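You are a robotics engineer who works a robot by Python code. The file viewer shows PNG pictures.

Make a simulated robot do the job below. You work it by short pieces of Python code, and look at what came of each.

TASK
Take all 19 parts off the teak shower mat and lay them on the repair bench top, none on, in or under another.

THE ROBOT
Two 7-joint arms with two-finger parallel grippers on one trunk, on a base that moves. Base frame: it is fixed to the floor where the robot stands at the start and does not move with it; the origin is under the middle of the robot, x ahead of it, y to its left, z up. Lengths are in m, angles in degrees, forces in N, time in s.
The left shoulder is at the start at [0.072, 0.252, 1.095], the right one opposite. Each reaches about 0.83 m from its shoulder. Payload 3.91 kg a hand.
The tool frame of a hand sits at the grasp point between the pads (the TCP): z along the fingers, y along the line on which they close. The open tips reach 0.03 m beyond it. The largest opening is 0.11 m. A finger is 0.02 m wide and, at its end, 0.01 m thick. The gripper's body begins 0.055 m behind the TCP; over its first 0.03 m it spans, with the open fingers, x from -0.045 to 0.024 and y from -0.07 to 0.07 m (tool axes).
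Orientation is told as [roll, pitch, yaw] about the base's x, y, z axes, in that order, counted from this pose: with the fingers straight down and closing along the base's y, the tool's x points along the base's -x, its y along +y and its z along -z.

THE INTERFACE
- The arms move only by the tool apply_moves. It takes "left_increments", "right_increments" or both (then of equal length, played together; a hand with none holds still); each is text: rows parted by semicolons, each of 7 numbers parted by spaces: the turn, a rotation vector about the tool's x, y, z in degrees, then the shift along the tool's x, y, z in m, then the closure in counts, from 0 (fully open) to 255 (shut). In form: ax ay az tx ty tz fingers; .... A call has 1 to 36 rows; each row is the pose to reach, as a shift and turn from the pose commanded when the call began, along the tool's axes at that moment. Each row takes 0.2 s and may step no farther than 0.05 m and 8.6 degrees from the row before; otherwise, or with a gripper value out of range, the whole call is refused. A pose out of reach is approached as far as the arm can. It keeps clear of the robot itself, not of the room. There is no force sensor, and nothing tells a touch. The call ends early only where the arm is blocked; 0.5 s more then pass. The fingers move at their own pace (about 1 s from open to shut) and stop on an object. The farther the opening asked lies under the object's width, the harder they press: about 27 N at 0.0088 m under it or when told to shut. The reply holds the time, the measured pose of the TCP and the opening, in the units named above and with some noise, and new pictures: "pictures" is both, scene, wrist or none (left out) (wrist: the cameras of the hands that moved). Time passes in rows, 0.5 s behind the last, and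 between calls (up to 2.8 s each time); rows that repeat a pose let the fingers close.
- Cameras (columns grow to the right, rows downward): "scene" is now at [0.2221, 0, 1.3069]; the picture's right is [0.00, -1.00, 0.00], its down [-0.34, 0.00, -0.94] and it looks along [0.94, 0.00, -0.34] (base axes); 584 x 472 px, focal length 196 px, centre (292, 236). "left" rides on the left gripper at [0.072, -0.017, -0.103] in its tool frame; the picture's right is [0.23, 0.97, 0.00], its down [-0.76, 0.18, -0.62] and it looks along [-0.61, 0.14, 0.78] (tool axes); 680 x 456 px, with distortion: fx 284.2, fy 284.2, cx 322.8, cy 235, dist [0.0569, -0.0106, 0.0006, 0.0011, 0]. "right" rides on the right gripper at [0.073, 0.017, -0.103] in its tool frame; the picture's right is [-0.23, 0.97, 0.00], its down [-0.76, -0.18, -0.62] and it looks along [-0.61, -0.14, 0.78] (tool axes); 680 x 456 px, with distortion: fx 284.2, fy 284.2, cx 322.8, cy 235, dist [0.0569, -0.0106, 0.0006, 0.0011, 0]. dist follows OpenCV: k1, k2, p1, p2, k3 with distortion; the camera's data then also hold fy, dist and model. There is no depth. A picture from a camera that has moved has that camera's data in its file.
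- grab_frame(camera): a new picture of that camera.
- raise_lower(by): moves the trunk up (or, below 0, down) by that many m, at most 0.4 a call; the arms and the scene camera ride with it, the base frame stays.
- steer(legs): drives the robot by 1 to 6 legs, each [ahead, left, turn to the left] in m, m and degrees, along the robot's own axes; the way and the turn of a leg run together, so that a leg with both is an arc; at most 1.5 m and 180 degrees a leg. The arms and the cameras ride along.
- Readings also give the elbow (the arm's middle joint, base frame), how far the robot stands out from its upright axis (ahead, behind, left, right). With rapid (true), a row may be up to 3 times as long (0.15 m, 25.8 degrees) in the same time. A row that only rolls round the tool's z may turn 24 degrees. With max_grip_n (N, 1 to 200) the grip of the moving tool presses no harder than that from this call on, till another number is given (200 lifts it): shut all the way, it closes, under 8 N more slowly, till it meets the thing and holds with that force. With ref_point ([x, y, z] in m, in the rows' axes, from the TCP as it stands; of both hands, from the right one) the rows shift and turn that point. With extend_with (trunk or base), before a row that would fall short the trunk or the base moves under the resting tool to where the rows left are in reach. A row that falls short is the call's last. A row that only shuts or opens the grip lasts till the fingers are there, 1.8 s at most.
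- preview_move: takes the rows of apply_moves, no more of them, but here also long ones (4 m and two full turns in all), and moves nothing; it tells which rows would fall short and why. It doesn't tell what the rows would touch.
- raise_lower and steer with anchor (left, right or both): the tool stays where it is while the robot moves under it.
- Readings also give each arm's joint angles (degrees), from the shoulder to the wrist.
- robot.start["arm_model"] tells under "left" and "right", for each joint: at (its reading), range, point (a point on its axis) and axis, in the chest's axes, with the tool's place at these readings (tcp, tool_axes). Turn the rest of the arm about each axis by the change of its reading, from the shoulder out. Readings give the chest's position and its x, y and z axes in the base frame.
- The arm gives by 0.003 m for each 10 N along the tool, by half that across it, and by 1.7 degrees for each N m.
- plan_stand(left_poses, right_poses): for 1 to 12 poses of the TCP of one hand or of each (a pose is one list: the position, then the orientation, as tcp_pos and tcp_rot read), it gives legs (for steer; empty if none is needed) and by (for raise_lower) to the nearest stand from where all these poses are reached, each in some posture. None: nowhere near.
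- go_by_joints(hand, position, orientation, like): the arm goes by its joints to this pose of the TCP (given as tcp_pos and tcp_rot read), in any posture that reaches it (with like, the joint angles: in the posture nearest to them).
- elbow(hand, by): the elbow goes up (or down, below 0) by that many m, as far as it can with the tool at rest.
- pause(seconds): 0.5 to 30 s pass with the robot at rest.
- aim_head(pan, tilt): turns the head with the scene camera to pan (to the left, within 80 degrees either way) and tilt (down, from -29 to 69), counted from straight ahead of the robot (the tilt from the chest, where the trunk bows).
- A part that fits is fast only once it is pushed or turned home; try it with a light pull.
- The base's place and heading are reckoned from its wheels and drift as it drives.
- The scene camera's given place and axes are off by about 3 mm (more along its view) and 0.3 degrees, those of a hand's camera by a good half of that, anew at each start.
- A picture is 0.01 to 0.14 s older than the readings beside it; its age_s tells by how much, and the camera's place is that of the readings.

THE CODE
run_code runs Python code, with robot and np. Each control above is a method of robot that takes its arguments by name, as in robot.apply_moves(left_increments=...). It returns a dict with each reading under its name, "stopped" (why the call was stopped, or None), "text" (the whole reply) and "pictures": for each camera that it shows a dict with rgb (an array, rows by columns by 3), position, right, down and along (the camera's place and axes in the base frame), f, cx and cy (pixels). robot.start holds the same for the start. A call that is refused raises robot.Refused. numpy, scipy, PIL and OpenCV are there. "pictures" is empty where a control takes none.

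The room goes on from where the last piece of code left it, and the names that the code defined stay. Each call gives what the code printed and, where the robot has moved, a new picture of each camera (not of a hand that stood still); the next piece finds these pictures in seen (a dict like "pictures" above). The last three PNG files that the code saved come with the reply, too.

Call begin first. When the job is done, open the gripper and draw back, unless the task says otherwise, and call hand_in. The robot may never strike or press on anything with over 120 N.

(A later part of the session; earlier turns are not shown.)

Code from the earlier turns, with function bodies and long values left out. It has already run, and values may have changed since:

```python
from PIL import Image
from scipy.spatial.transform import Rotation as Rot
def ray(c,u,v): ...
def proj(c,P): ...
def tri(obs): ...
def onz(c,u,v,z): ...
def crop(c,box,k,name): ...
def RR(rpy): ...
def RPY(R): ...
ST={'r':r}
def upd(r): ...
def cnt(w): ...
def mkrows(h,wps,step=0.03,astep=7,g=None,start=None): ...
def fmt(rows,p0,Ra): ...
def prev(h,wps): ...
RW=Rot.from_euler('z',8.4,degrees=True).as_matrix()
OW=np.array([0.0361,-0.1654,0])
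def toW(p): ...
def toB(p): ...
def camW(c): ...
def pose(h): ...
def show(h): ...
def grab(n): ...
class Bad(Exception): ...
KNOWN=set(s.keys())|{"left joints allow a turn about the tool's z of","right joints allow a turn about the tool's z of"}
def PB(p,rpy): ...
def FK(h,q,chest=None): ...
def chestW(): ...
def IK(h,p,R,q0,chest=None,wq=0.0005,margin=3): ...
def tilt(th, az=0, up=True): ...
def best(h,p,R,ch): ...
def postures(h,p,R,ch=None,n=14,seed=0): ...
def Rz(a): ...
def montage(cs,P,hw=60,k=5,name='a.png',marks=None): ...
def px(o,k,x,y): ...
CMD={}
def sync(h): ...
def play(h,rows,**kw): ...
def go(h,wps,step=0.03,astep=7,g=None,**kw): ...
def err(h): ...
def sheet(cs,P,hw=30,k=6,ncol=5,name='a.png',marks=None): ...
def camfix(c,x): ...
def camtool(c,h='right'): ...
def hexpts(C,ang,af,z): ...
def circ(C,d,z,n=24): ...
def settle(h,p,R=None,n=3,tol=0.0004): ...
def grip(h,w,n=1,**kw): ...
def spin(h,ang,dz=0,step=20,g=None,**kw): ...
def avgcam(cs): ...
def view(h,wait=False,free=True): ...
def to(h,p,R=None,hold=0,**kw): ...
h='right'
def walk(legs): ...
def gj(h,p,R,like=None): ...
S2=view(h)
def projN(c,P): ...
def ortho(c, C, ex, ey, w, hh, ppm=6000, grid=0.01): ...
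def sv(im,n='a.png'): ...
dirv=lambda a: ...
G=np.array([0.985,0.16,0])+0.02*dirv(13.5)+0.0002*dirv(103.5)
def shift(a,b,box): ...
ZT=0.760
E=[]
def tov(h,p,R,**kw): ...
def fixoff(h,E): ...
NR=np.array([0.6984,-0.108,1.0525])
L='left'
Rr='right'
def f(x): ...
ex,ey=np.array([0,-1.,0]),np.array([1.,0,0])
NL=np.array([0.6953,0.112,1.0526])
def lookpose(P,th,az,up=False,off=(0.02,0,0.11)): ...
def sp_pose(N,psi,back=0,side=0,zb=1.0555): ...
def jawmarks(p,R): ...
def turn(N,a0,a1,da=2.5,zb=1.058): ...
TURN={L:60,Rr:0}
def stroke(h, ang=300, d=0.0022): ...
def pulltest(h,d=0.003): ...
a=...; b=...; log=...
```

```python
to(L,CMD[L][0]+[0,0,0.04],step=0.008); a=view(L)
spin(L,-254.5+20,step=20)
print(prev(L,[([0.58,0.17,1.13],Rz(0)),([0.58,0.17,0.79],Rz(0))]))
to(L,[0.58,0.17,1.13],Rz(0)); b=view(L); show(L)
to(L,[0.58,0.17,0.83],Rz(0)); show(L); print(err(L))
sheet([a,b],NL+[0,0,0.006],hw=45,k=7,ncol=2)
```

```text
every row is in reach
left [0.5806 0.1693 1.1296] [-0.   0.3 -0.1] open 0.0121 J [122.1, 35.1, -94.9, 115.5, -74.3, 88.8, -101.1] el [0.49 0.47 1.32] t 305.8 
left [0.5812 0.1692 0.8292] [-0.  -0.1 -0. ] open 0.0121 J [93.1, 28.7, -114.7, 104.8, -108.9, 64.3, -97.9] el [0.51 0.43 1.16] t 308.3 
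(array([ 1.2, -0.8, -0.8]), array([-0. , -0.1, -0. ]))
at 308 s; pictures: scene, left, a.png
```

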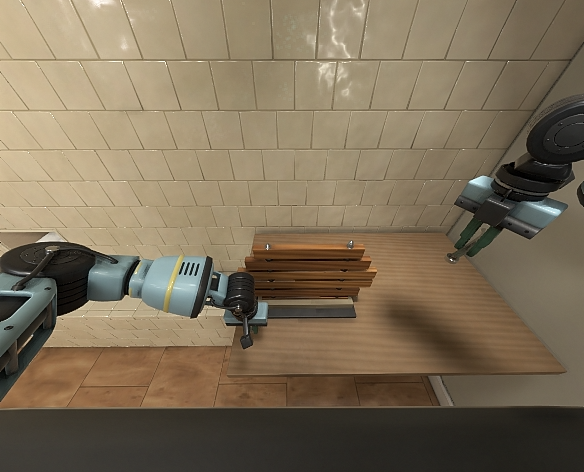

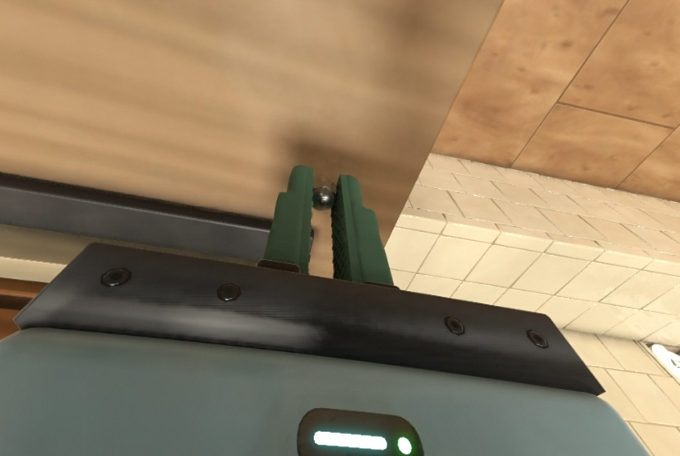

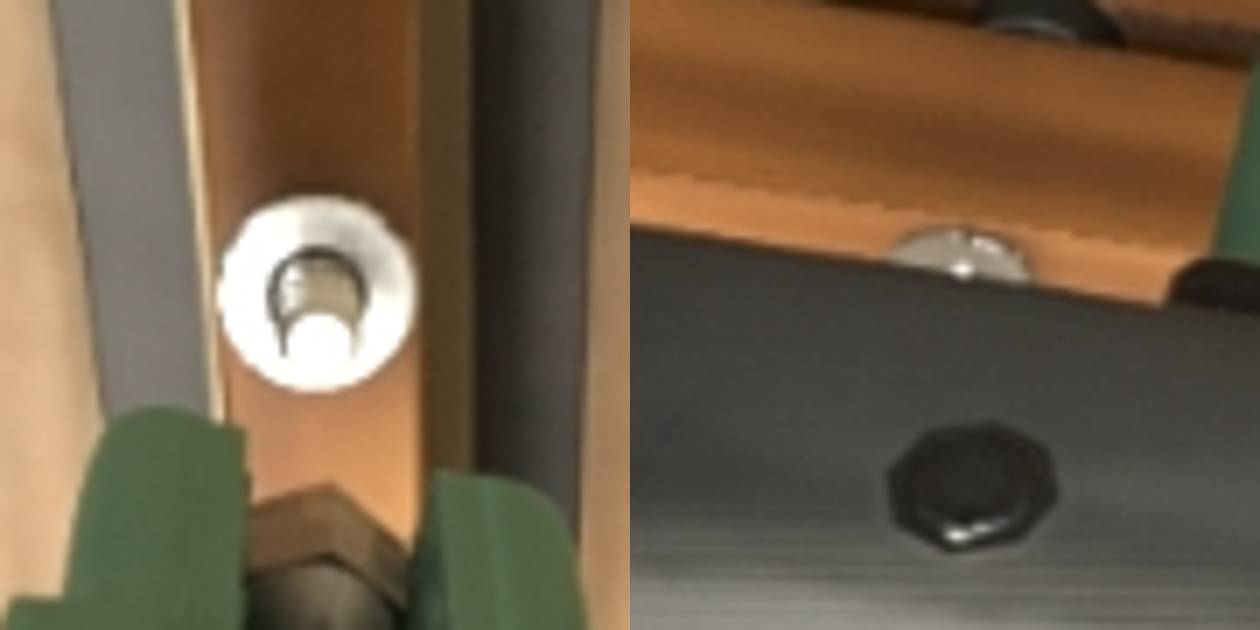

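```python
def touch(h,zmin,st=0.002,thr=2.0):
    # lower in small steps until the hand stays behind; returns the commanded height of first touch
    zs=[]
    while CMD[h][0][2]>zmin:
        z0=pose(h)[0][2]
        to(h,CMD[h][0]-[0,0,st],step=0.004); e=err(h)[0][2]; zs.append((round(CMD[h][0][2],4),e))
        if e>thr or (e>0.9 and abs(pose(h)[0][2]-z0)<0.00025): break
    print('touch',zs); return pose(h)[0][2]
to(L,[0.58,0.17,0.798],step=0.008)
z=touch(L,0.787); print(z)
to(L,[0.58,0.17,z+0.0002]); grip(L,0.03); to(L,[0.58,0.17,0.85],step=0.012); a=view(L)
sheet([a],[0.58,0.17,0.765],hw=45,k=7,ncol=1)
```

```text
touch [(np.float64(0.796), np.float64(-0.3)), (np.float64(0.794), np.float64(-0.4)), (np.float64(0.792), np.float64(-0.6)), (np.float64(0.79), np.float64(0.4)), (np.float64(0.788), np.float64(2.4))]
0.7904
at 314 s; pictures: scene, left, a.png
```

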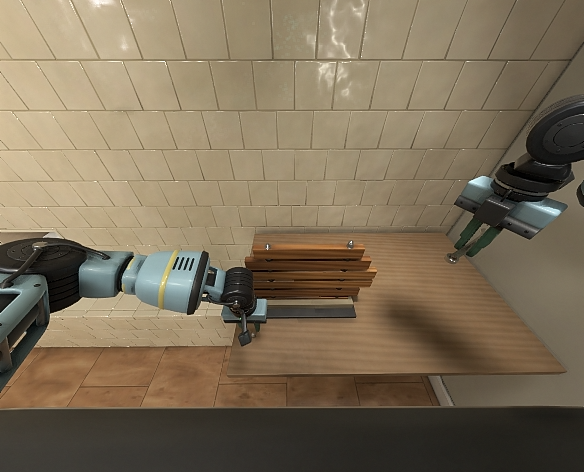

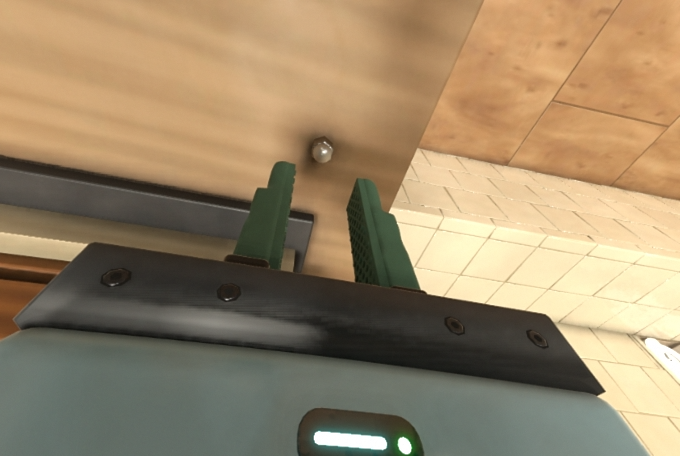

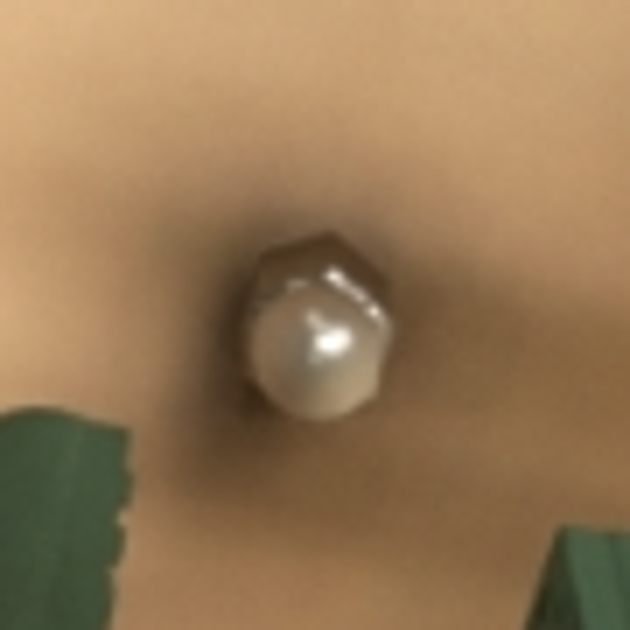

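```python
go(L,[([0.58,0.17,1.13],Rz(0)),([NL[0],NL[1],1.13],Rz(1))],g=cnt(0.03)); to(L,[NL[0],NL[1],1.10],step=0.01); a=view(L); print(err(L))
sv(ortho(a,[NL[0],NL[1],1.055],ex,ey,0.05,0.05,ppm=12000,grid=0.005),'b.png')
to(L,[NL[0],NL[1],1.089],step=0.005)
z=touch(L,1.076); print(z)
```

```text
(array([-1.9, -1. , -0.4]), array([ 0.1,  0.1, -0.1]))
touch [(np.float64(1.087), np.float64(-0.6)), (np.float64(1.085), np.float64(-0.1)), (np.float64(1.083), np.float64(0.1)), (np.float64(1.081), np.float64(1.9))]
1.0829
at 322 s; pictures: scene, left, b.png
```

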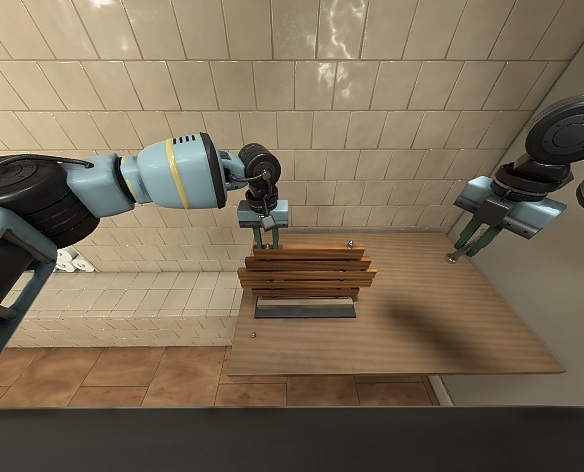

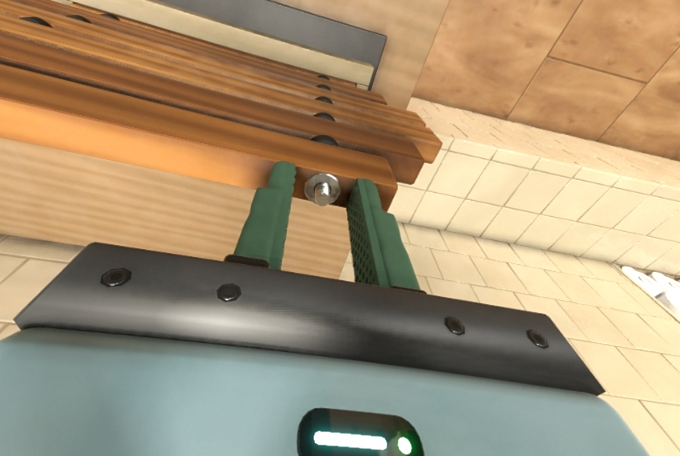

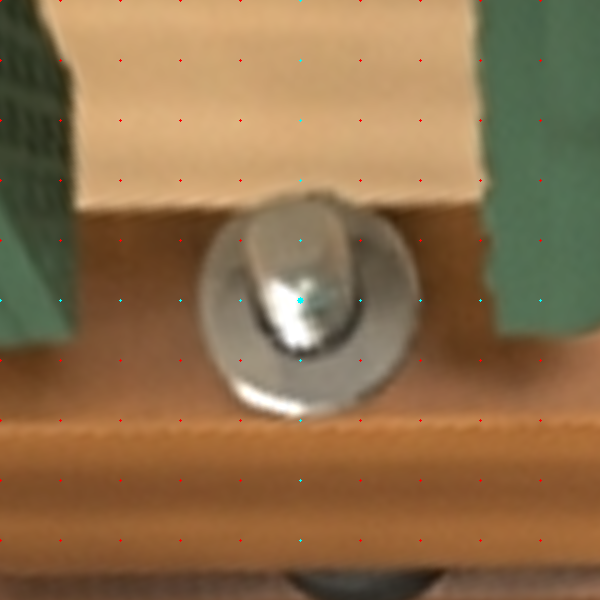

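```python
to(L,[NL[0],NL[1]-0.0003,1.0828],step=0.005)
print(grip(L,0.022),grip(L,0)); a=view(L,free=False)
to(L,CMD[L][0]+[0,0,0.004],step=0.002); b=view(L)
to(L,CMD[L][0]+[0,0,0.02],step=0.003); c=view(L); show(L)
def tipsheet(cs,hw=45,k=5,name='a.png'):
    sv(np.hstack([np.array(Image.fromarray(c['rgb']).crop((320-hw,185-hw,320+hw,185+hw)).resize((2*hw*k,2*hw*k),Image.BICUBIC)) for c in cs]),name)
tipsheet([a,b,c])
```

```text
0.0222 0.0176
left [0.6933 0.1114 1.106 ] [0.  0.1 0.9] open 0.0176 J [116.2, 18.4, -96.4, 84.2, -78.2, 88.7, -114.6] el [0.53 0.38 1.3 ] t 325.8
at 326 s; pictures: scene, left, a.png
```

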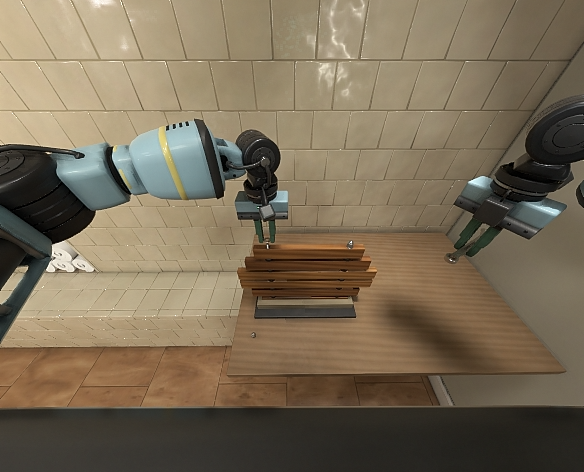

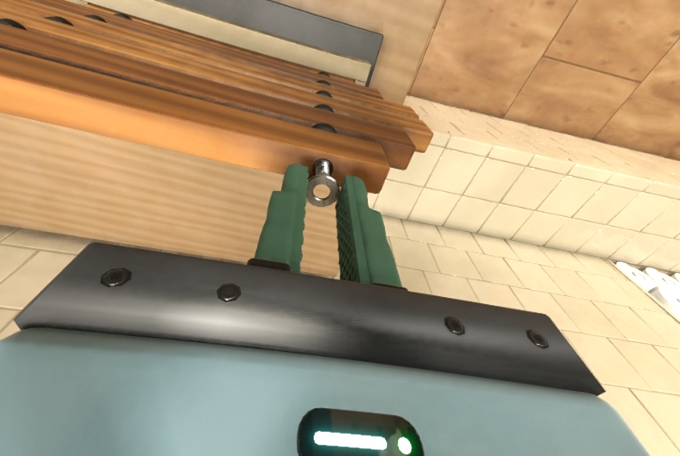

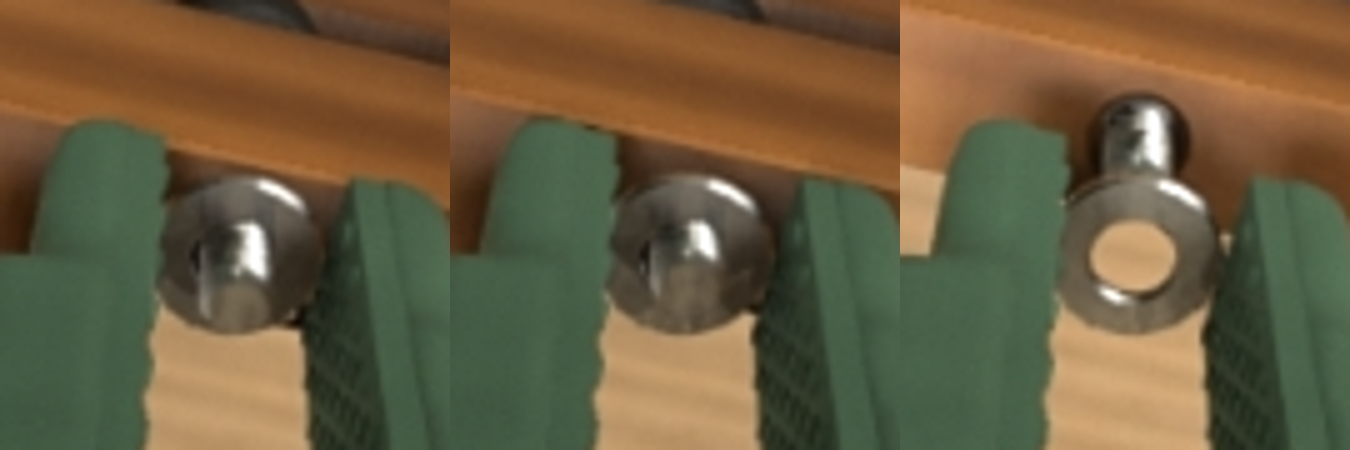

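```python
go(L,[([NL[0],NL[1],1.12],None),([0.58,0.115,1.12],Rz(0)),([0.58,0.115,0.81],None)],step=0.025); print(ST['r']['left_opening'])
to(L,[0.58,0.115,0.796],step=0.006)
z=touch(L,0.787); print(z)
to(L,[0.58,0.115,0.7905]); grip(L,0.028); to(L,[0.58,0.115,0.86],step=0.012)
```

```text
0.0176
touch [(np.float64(0.794), np.float64(-0.3)), (np.float64(0.792), np.float64(-0.8)), (np.float64(0.79), np.float64(-0.5)), (np.float64(0.788), np.float64(1.5))]
0.7895
at 335 s; pictures: scene, left
```

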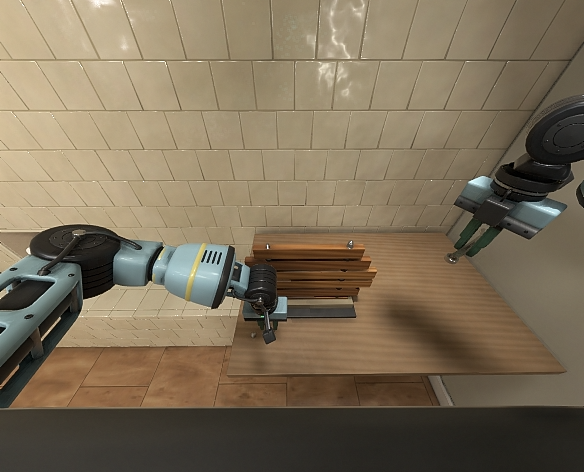

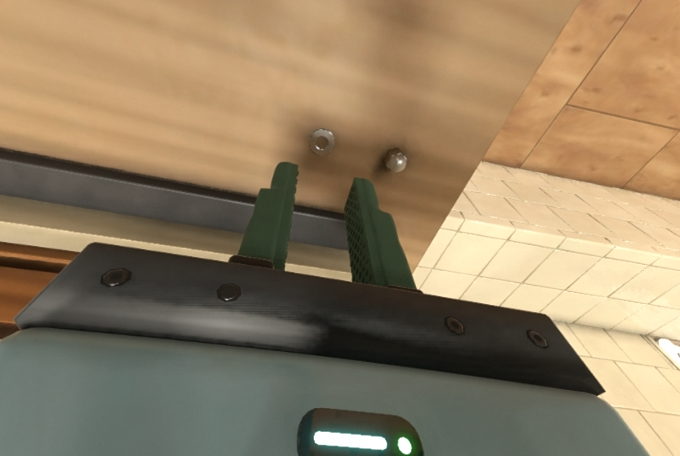

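```python
to(L,[0.58,0.115,1.13]); 
print(prev(L,[([NR[0],NR[1],1.125],Rz(6)),([NR[0],NR[1],1.087],Rz(6)),([NR[0],NR[1],1.087],Rz(-54)),([NR[0],NR[1],1.087],Rz(60)),([NR[0],NR[1],1.087],Rz(160)),([NR[0],NR[1],1.087],Rz(246)),([NR[0],NR[1],1.125],Rz(246))]))
print(chestW()[0])
```

```text
left hand would fall short: row 3, 4, 5, 6, 7, 8, 9, 10, 11, 12, 13, 14, 15, 16, 17, 18, 19, 20, 21, 22, 23, 24 (row 3: the arm would meet the robot's body; short by 0.029 m and 1.0 degrees; no clear posture reaches the last pose from here; it does with the base 0.1 m ahead and 0.0 to the left; it does with the tool turned by [-4.0, -14.0, 0.0] degrees about the base axes; with extend_with the robot looks for a place from which the rows are in reach)
[0.2014 0.0448 1.2368]
at 338 s; pictures: scene, left
```

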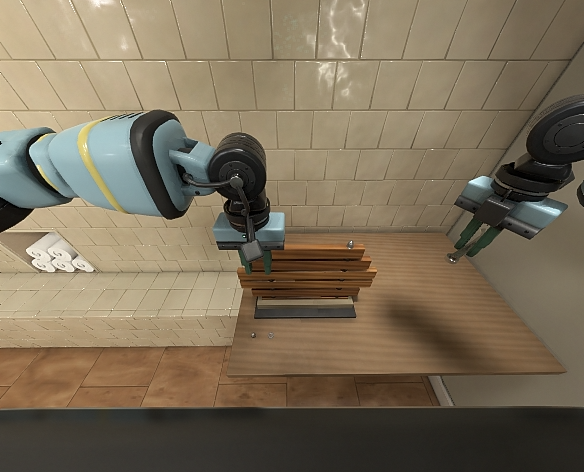

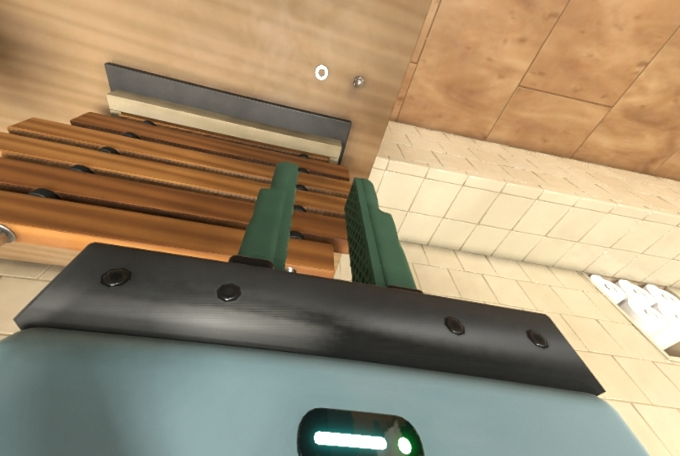

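```python
to(L,[0.54,0.36,1.2],Rz(0),g=0); to(h,[0.54,-0.24,1.19],Rz(0)); show(h); show(L)
walk([[0,0.74,0]])
walk([[0.315,0,0]])
c=view(h); show(h)
```

```text
right [ 0.5404 -0.2411  1.1905] [-0.2 -0.3  0.1] open 0.0121 J [120.7, 64.0, -81.2, 124.5, 110.1, -105.2, 64.2] el [ 0.38 -0.49  1.29] t 344.2 
left [0.5387 0.3587 1.1988] [ 0.  -0.2 -0.1] open 0.11 J [129.1, 67.0, -89.8, 122.0, -68.6, 104.3, -122.8] el [0.36 0.59 1.3 ] t 344.2 
robot [0.1835 0.7923 0.    ] 0.5 [] None [0.4, 0.28, 0.614, 0.606]
robot [0.5047 0.7982 0.    ] 0.5999999999999996 [] None [0.401, 0.28, 0.614, 0.607]
right [0.8543 0.5139 1.1896] [-0.1 -0.4  0.5] open 0.0121 J [120.7, 64.0, -81.2, 124.5, 110.1, -105.2, 64.0] el [0.7  0.26 1.29] t 355.4
at 355 s; pictures: scene, right, left
```

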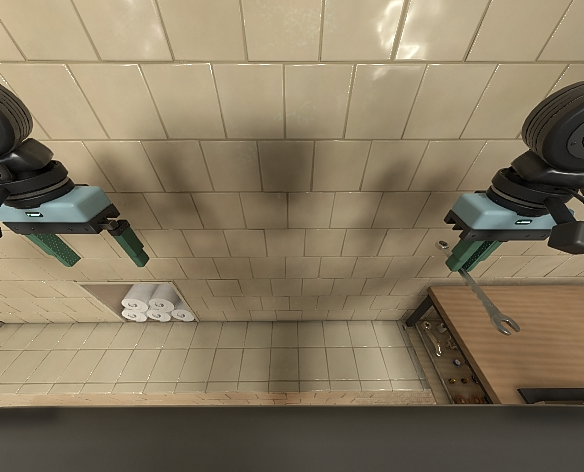

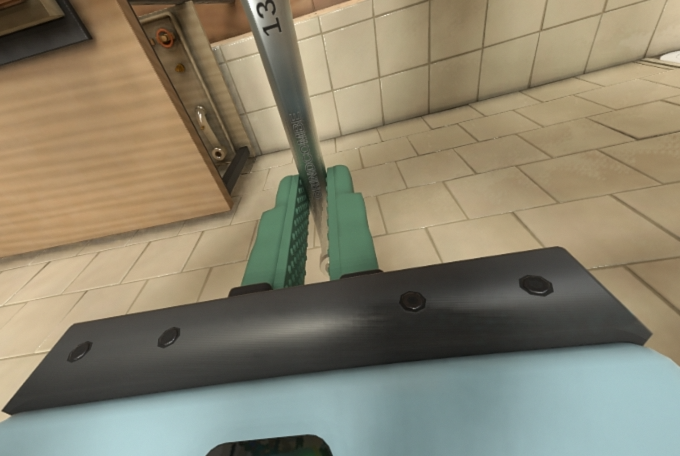

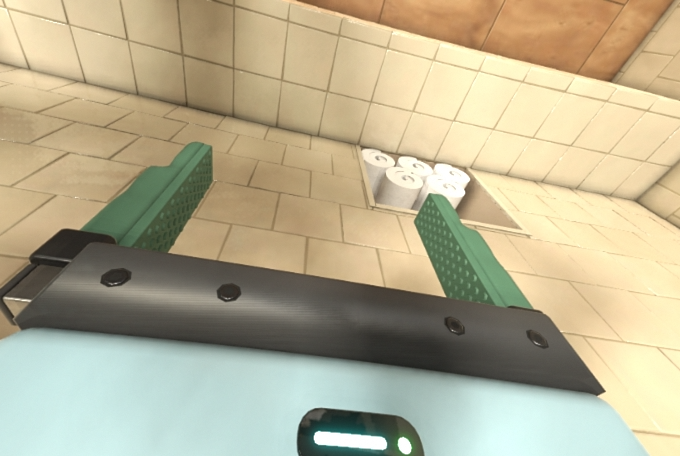

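```python
print('BL',onz(c,230.5,210,ZT),'edge',onz(c,128,0,ZT))
to(h,[0.92,0.31,1.12],RR([0,0,13])); show(h)
to(h,[0.95,0.25,1.0],RR([0,0,13])); show(h); c2=view(h)
```

```text
BL [1.0847 0.2575 0.76  ] edge [0.7308 0.2675 0.76  ]
right [0.92   0.31   1.1191] [ 0.   0.2 12.8] open 0.0121 J [108.0, 79.1, -82.2, 99.9, 92.9, -101.9, 9.2] el [0.63 0.23 1.25] t 357.6 
right [0.9492 0.2503 1.0004] [ 0.   0.1 12.7] open 0.0121 J [96.1, 76.4, -89.1, 84.8, 88.8, -84.0, -3.5] el [0.64 0.23 1.22] t 359.1
at 359 s; pictures: scene, right
```

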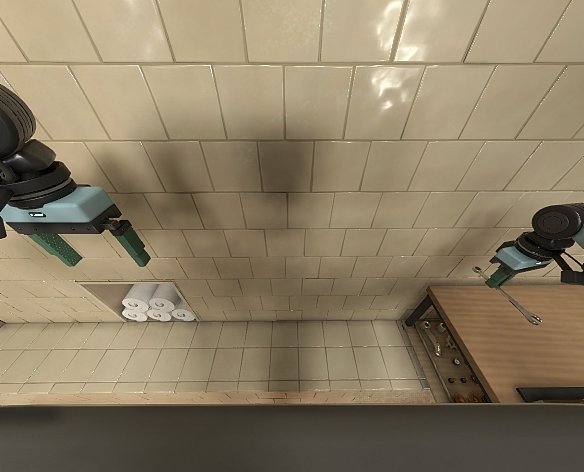

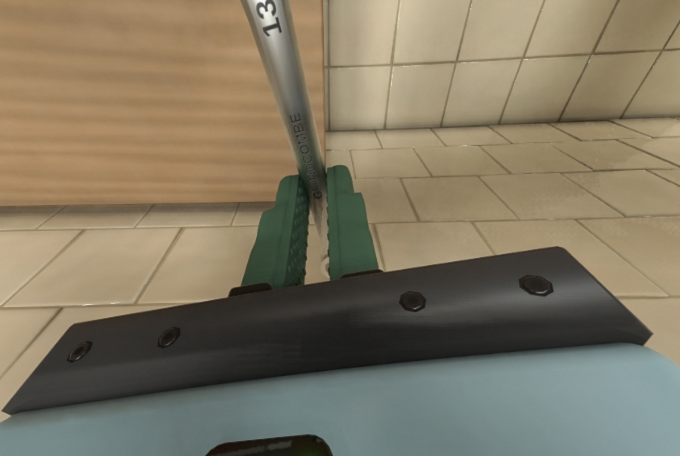

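```python
e0,e1=onz(S2,404,2,ZT),onz(S2,372,225,ZT); print(np.degrees(np.arctan2(*(e1-e0)[1::-1])))
G2=G+[-0.001,0.006,0]; RG=RR([0,0,12])
t=prev(h,[([0.97,0.19,0.9],RG),([G2[0],G2[1],0.83],RG),([G2[0],G2[1],0.786],RG)]); print(t)
if t.startswith('every'):
    to(h,[0.97,0.19,0.9],RG); show(h)
    to(h,[G2[0],G2[1],0.81],step=0.02); show(h)
    to(h,[G2[0],G2[1],0.796],step=0.006); z=touch(h,0.786); print(z)
```

```text
0.8355506732699305
right hand would fall short: row 4 (row 4: the arm is stretched; short by 0.026 m and 0.0 degrees; the last pose is in reach with the trunk moved by -0.1 m; with extend_with the robot looks for a place from which the rows are in reach)
at 359 s; pictures: scene
```

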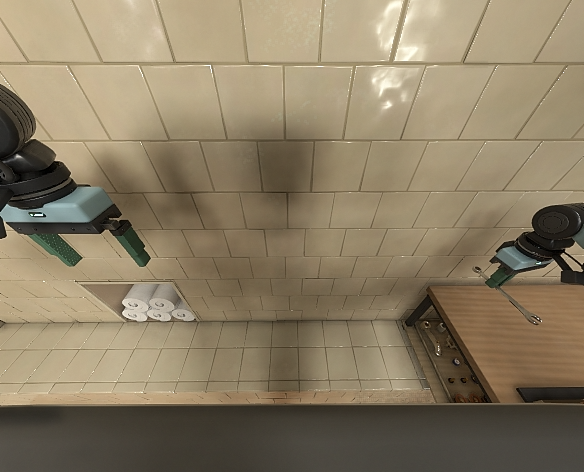

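```python
G2=np.array([1.001,0.173,0]); RG=RR([0,0,10.5])
to(h,[0.98,0.2,0.92],RG); show(h)
to(h,[G2[0],G2[1],0.85],step=0.02); show(h)
r=upd(robot.raise_lower(by=-0.04)); print(r['stopped']); upd(robot.pause(seconds=1)); sync(h); sync(L); show(h); print(chestW()[0])
print(prev(h,[([G2[0],G2[1],0.786],RG)]))
```

```text
right [0.9804 0.2023 0.9206] [-0.1  0.3 10.8] open 0.0121 J [90.5, 67.4, -94.6, 62.9, 92.9, -73.3, -14.7] el [0.69 0.25 1.2 ] t 360.3 
right [1.0017 0.1731 0.8507] [-0.1  0.3 10.8] open 0.0121 J [81.2, 53.7, -91.6, 35.1, 98.5, -68.3, -30.0] el [0.74 0.3  1.15] t 361.5 
None
right [1.0005 0.1746 0.8105] [ 0.1  0.1 10.9] open 0.0121 J [66.5, 56.8, -43.7, 48.1, 68.8, -80.0, -26.5] el [0.72 0.28 1.06] t 363.6 
[0.5367 0.7975 1.1974]
every row is in reach
at 364 s; pictures: scene, right, left
```

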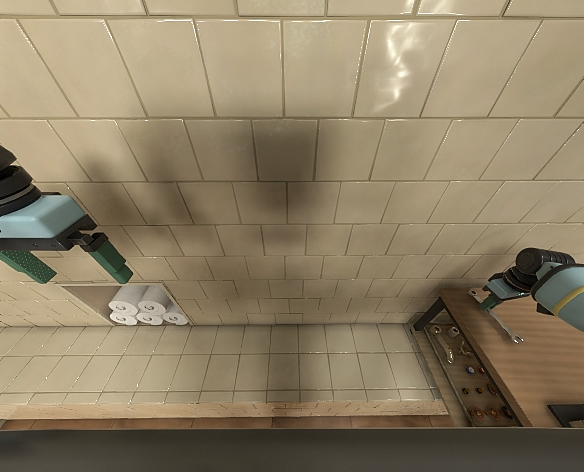

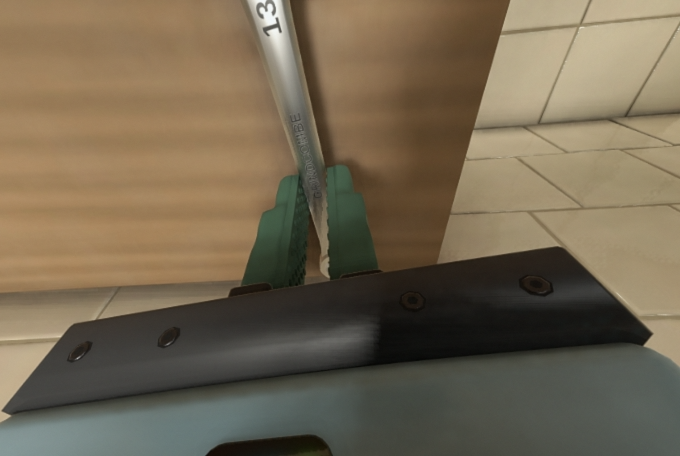

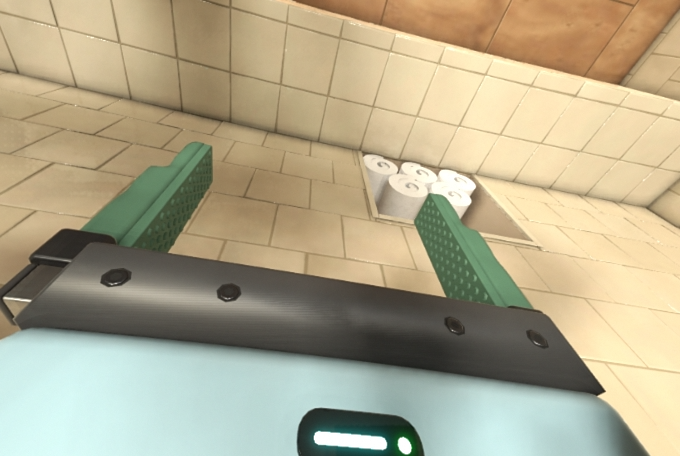

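```python
r=upd(robot.elbow(hand='right',by=0.08)); print([l for l in r['text'].split('\n') if l.split(':')[0] not in KNOWN]); show(h); print(err(h))
to(h,[G2[0],G2[1],0.797],step=0.006); z=touch(h,0.786); print(z); show(h)
```

```text
[]
right [1.001  0.1747 0.8105] [ 0.1  0.1 10.9] open 0.0121 J [99.5, 60.3, -114.0, 48.1, 110.2, -61.3, -26.3] el [0.74 0.27 1.14] t 366.1 
(array([0.4, 0. , 0. ]), array([0., 0., 0.]))
touch [(np.float64(0.795), np.float64(-1.0)), (np.float64(0.793), np.float64(-0.3)), (np.float64(0.791), np.float64(0.9)), (np.float64(0.789), np.float64(2.4))]
0.7914
right [1.0015 0.1728 0.7914] [-0.   0.3 10.9] open 0.0121 J [95.5, 57.6, -112.5, 43.0, 112.0, -60.3, -28.9] el [0.75 0.28 1.12] t 369.2
at 369 s; pictures: scene, right
```

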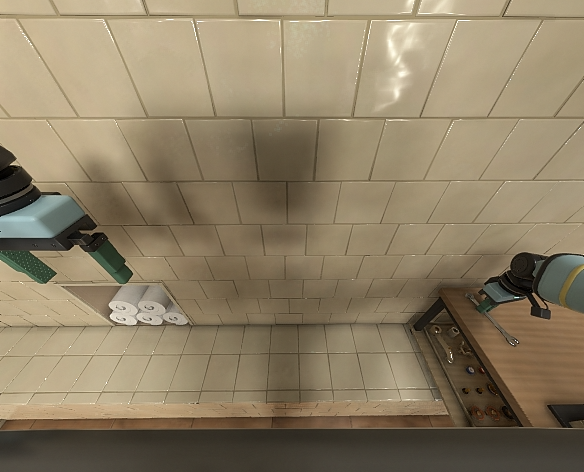

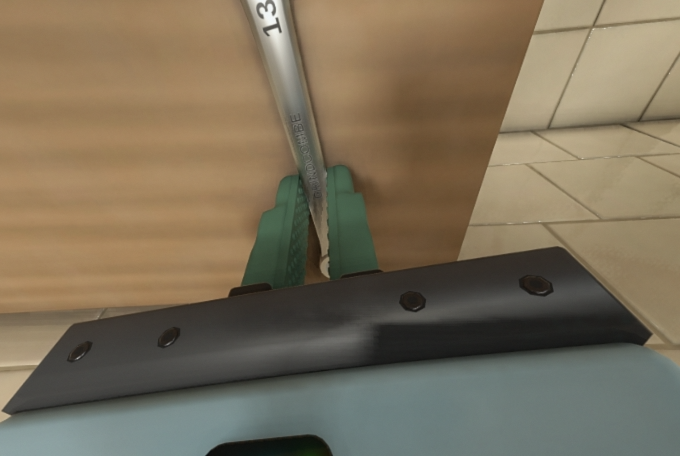

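```python
to(h,[G2[0],G2[1],0.791]); grip(h,0.035)
to(h,[G2[0],G2[1],0.85],step=0.015); show(h)
to(h,[0.97,0.2,0.94]); show(h); c=view(h); sv(c['rgb'])
to(h,[0.95,0.26,1.04]); show(h)
to(h,[0.91,0.33,1.13]); show(h)
to(h,[0.85,0.52,1.16],Rz(0)); show(h)
r=upd(robot.raise_lower(by=0.04)); sync(h); sync(L); show(h); show(L)
```

```text
right [1.0013 0.1723 0.8493] [ 0.1  0.2 10.3] open 0.0351 J [104.3, 63.8, -111.9, 53.2, 105.2, -66.3, -22.9] el [0.73 0.26 1.16] t 371.4 
right [0.9698 0.1993 0.9395] [-0.   0.2 10.3] open 0.0351 J [119.9, 75.9, -112.0, 75.7, 95.5, -77.7, -10.7] el [0.67 0.23 1.19] t 372.7 
right [0.9504 0.2607 1.0403] [-0.   0.2 10.2] open 0.0351 J [132.0, 80.0, -107.6, 92.1, 93.7, -93.2, 2.1] el [0.64 0.23 1.21] t 373.8 
right [0.911  0.3311 1.1306] [-0.   0.2 10.3] open 0.0351 J [138.9, 80.6, -98.5, 105.8, 99.9, -107.2, 16.9] el [0.64 0.22 1.22] t 375.2 
right [0.852  0.5199 1.1593] [-0.3 -0.1 -0.5] open 0.0351 J [144.8, 64.7, -96.7, 128.0, 116.1, -100.2, 66.0] el [0.7  0.26 1.29] t 377.2 
right [0.8517 0.521  1.1986] [-0.1  0.1 -0.3] open 0.0351 J [107.1, 60.5, -63.2, 124.1, 109.1, -113.3, 69.1] el [0.73 0.27 1.26] t 378.3 
left [0.852  1.1136 1.1986] [0.  0.  0.1] open 0.11 J [104.3, 64.3, -60.4, 122.1, -72.6, 114.9, -118.9] el [0.69 1.34 1.25] t 378.3
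at 378 s; pictures: scene, right, left, a.png
```

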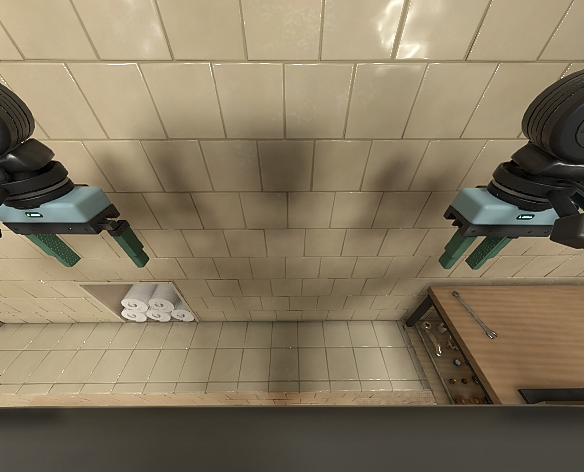

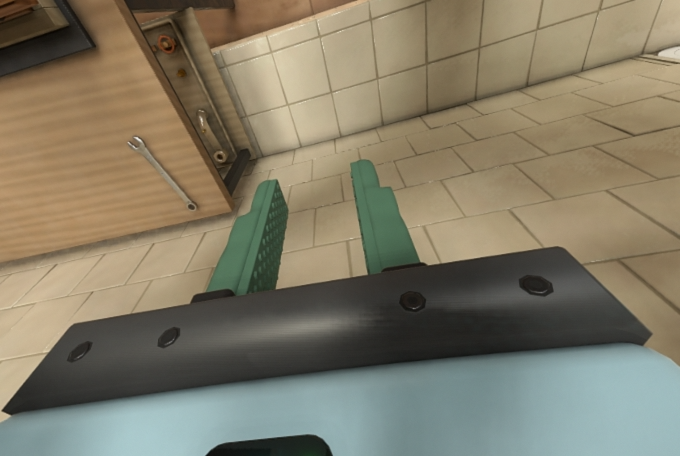

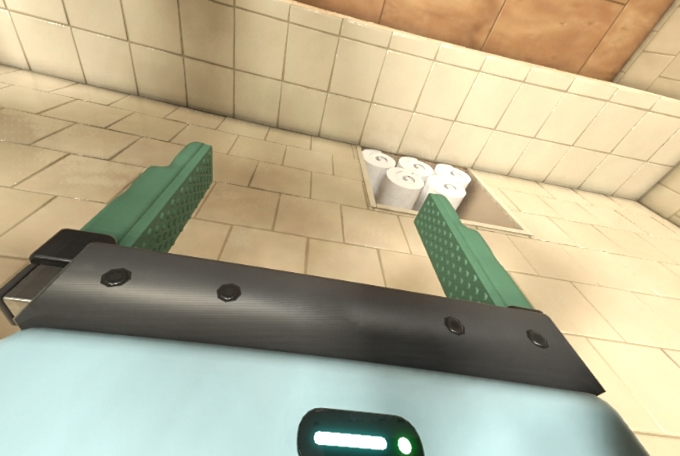

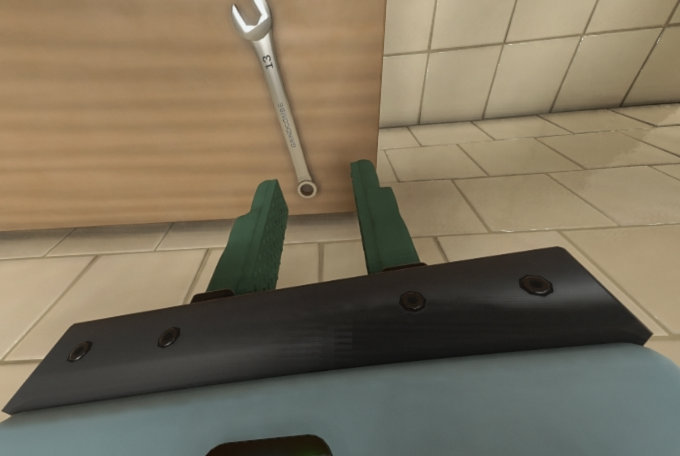

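```python
walk([[-0.315,0,-2.0]])
walk([[0,-0.80,0]])
c=view(h); cl=view(L); sc=camW(robot.grab_frame(camera='scene')['pictures']['scene']); show(h)
```

```text
robot [0.1848 0.7956 0.    ] -1.1000000000000005 [] None [0.398, 0.28, 0.616, 0.602]
robot [ 0.1633 -0.0111  0.    ] -0.9000000000000004 [] None [0.398, 0.28, 0.615, 0.603]
right [ 0.5044 -0.2979  1.1991] [-0.2 -0.1 -2. ] open 0.0351 J [107.3, 60.5, -63.3, 124.1, 109.1, -113.3, 69.1] el [ 0.37 -0.54  1.26] t 390.1
at 390 s; pictures: scene, right, left
```

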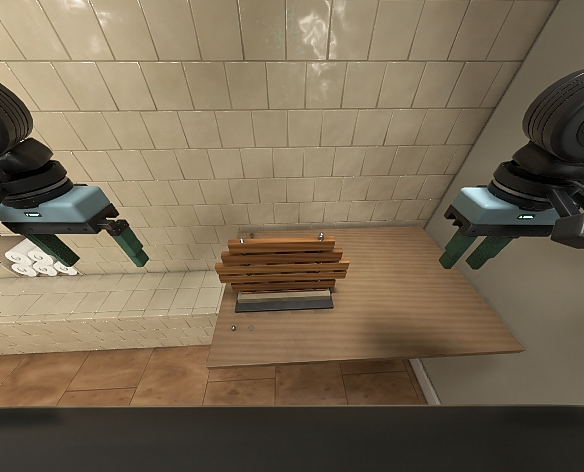

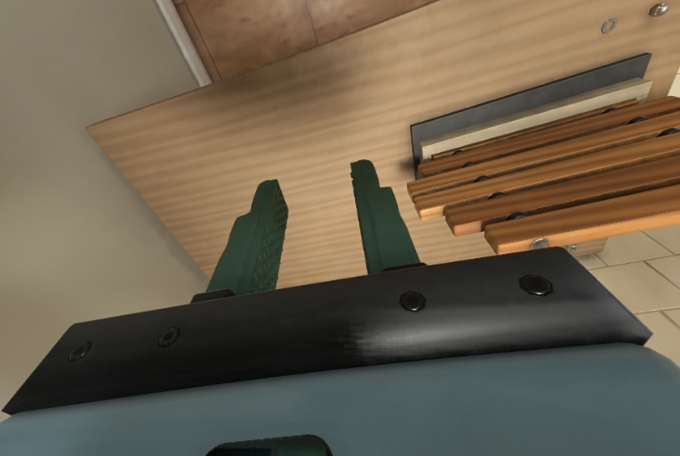

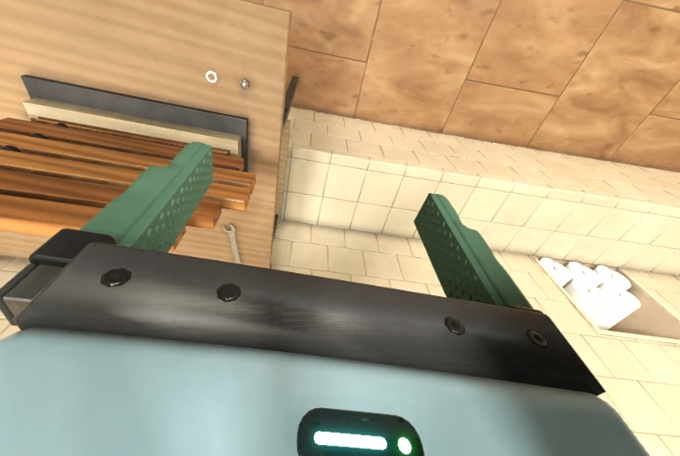

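```python
FL=onz(cl,292,12,ZT); FR=onz(c,85,127,ZT); print(FL,FR)
ang=np.degrees(np.arctan2((FR-FL)[0],-(FR-FL)[1])); print('table turn',ang)
u,v=dirv(ang),dirv(ang+90)
x=ST['r']['robot x, y, heading']; rp=toW([x[0],x[1],0]); hd=x[2]-8.4
print('robot rel FL',(rp-FL)@u,(rp-FL)@v,hd-ang)
print('nutL on table',(onz(cl,245,84,0.767)-FL)@u,(onz(cl,245,84,0.767)-FL)@v)
```

```text
[0.469  0.2387 0.76  ] [ 0.4973 -0.7372  0.76  ]
table turn 1.6615072664822261
robot rel FL -0.31275801665727176 -0.24075118634174433 -2.5615072664822263
nutL on table 0.10526261851238246 -0.06671307153519068
at 390 s; pictures: none, as the robot has not moved
```

```python
walk([[0.04,-0.008,2.6]])
E.clear()
VR=[]
for p,y in [([0.68,-0.12,1.13],0),([0.68,-0.11,1.13],70),([0.69,-0.10,1.135],140),([0.69,-0.11,1.125],200)]:
    if not VR: to(h,[0.62,-0.18,1.19],Rz(0),g=cnt(0.06))
    VR.append(tov(h,p,Rz(y),astep=8))
show(h); m=np.mean(E,0); fixoff(h,E)
OR_=sheet(VR,[0.692,-0.108,1.06],hw=45,k=4,ncol=4,name='a.png'); OL_=sheet(VR,[0.688,0.112,1.06],hw=45,k=4,ncol=4,name='b.png')
```

```text
robot [ 0.2013 -0.0187  0.    ] 1.5999999999999996 [] None [0.397, 0.28, 0.616, 0.602]
right [ 0.6893 -0.1096  1.1245] [   0.1    0.2 -160. ] open 0.0601 J [107.1, 26.5, -81.0, 93.5, 93.6, -100.3, -130.7] el [ 0.55 -0.38  1.26] t 402.1 
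offset [-0.9   0.52 -0.27 -0.14 -0.03  0.12]
at 402 s; pictures: scene, right, left, a.png, b.png
```

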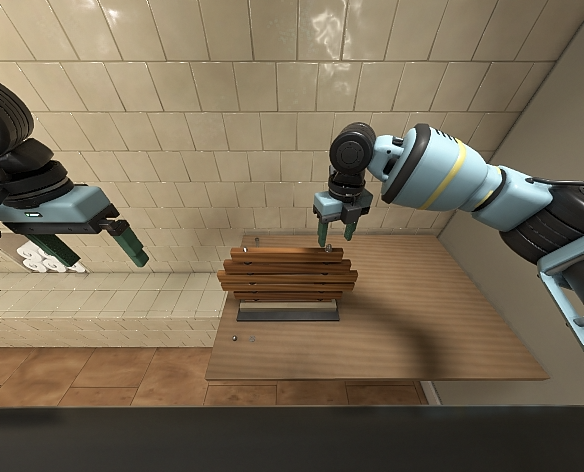

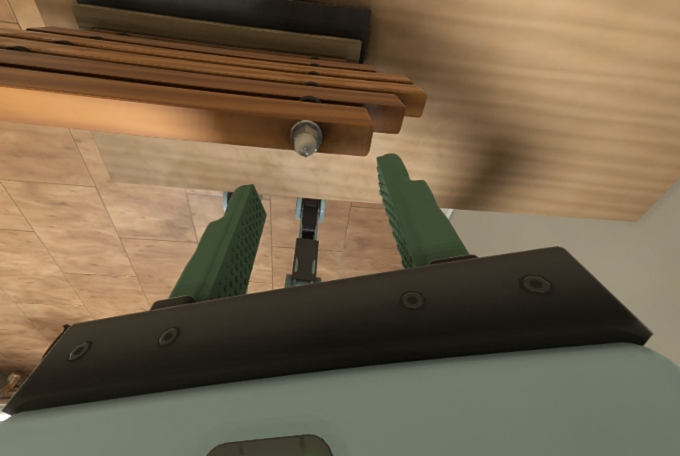

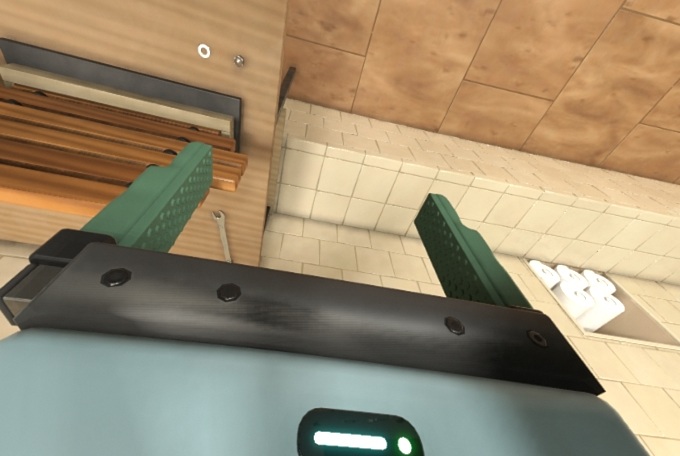

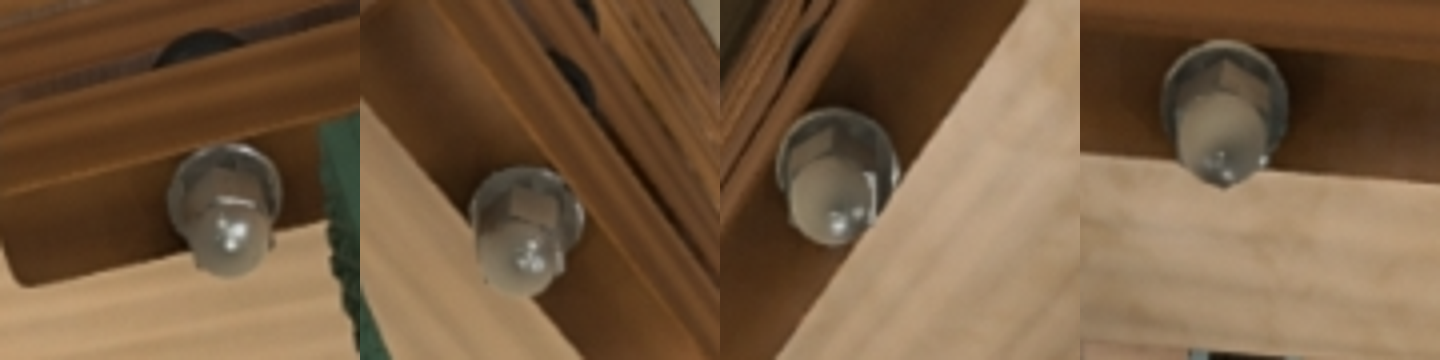

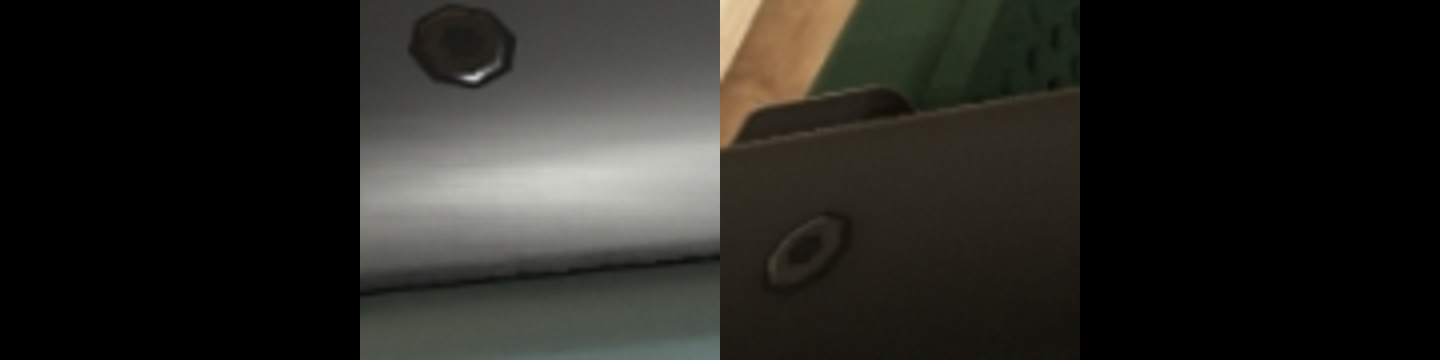

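```python
VR=[dict(c,position=c['position']+m[:3]/2000) for c in VR]
dR=tri([(VR[i],)+px(OR_[i],4,*xy) for i,xy in enumerate([(229,238),(158,257),(112,201),(141,139)])]); wR=tri([(VR[i],)+px(OR_[i],4,*xy) for i,xy in enumerate([(225,198),(167,220),(118,168),(144,103)])])
print(dR,wR)
NR=np.array([(dR[0][0]+wR[0][0])/2,(dR[0][1]+wR[0][1])/2,1.0527])
sv(np.hstack([ortho(c,[NR[0],NR[1],1.0657],ex,ey,0.03,0.03,ppm=11000,grid=0.005) for c in VR]),'a.png')
sv(np.vstack([ortho(c,[NR[0],NR[1]+0.06,1.0527],ex,ey,0.25,0.05,ppm=5000,grid=0.01) for c in (VR[0],VR[3])]),'b.png')
```

```text
(array([ 0.6997, -0.1017,  1.0667]), [0.0004, 0.0004, 0.0002, 0.0004]) (array([ 0.6997, -0.1014,  1.053 ]), [0.0002, 0.0004, 0.0005, 0.0004])
at 402 s; pictures: a.png, b.png
```

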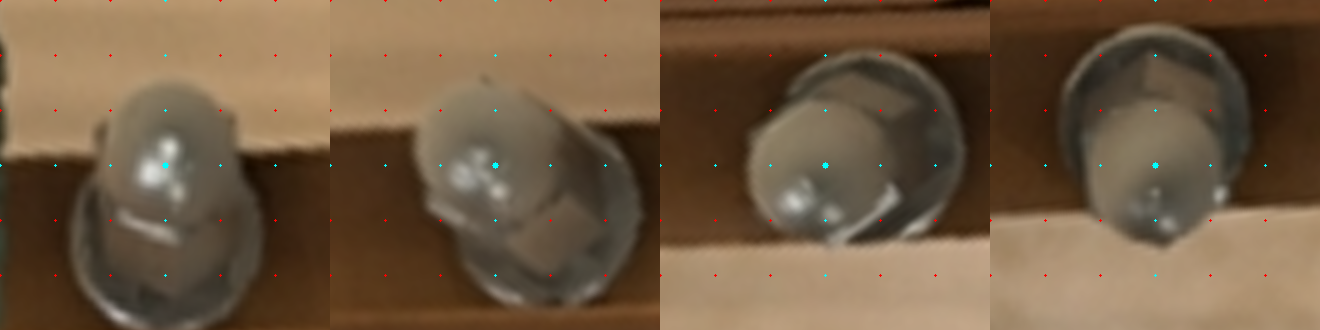

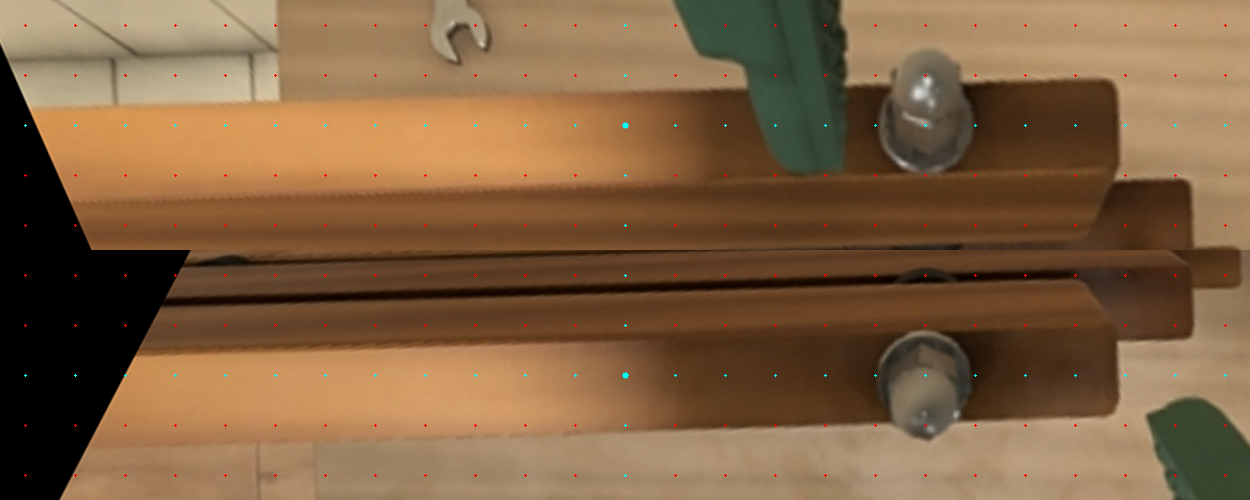

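```python
def reanchor(ang,Pold,Pnew):
    global RW,OW
    cb={k:(toB(CMD[k][0]),RW@CMD[k][1]) for k in CMD}
    Pb=toB([Pold[0],Pold[1],0]); RW=RW@Rot.from_euler('z',ang,degrees=True).as_matrix(); OW=Pb-RW@np.array([Pnew[0],Pnew[1],0])
    for k in cb: CMD[k]=(toW(cb[k][0]),RW.T@cb[k][1])
reanchor(1.65,NR,[0.70,-0.11]); NR=np.array([0.70,-0.11,1.0527]); NL=np.array([0.70,0.11,1.0527])
to(h,[0.70,-0.11,1.125],Rz(198),g=cnt(0.028)); spin(h,-54.6-198); to(h,[0.70,-0.11,1.087],step=0.008); show(h); print(err(h)); a=view(h)
print(grip(h,0),err(h)); b=view(h,free=False)
spin(h,30,dz=0.0001,step=6); print(ST['r']['right_opening'],err(h)); c=view(h,free=False)
tipsheet([a,b,c])
```

```text
right [ 0.6997 -0.1097  1.087 ] [ -0.2   0.  -54.6] open 0.0283 J [109.6, 25.2, -90.6, 91.0, 95.3, -91.9, 120.7] el [ 0.55 -0.38  1.26] t 407.5 
(array([-0.3,  0.3,  0. ]), array([-0.12,  0.16, -0.05]))
0.0121 (array([-0.4,  0.3,  0. ]), array([-0.14,  0.02, -0.15]))
0.012 (array([-0.4,  0.4,  0. ]), array([ 0.04,  0.09, -0.15]))
at 409 s; pictures: scene, right, a.png
```

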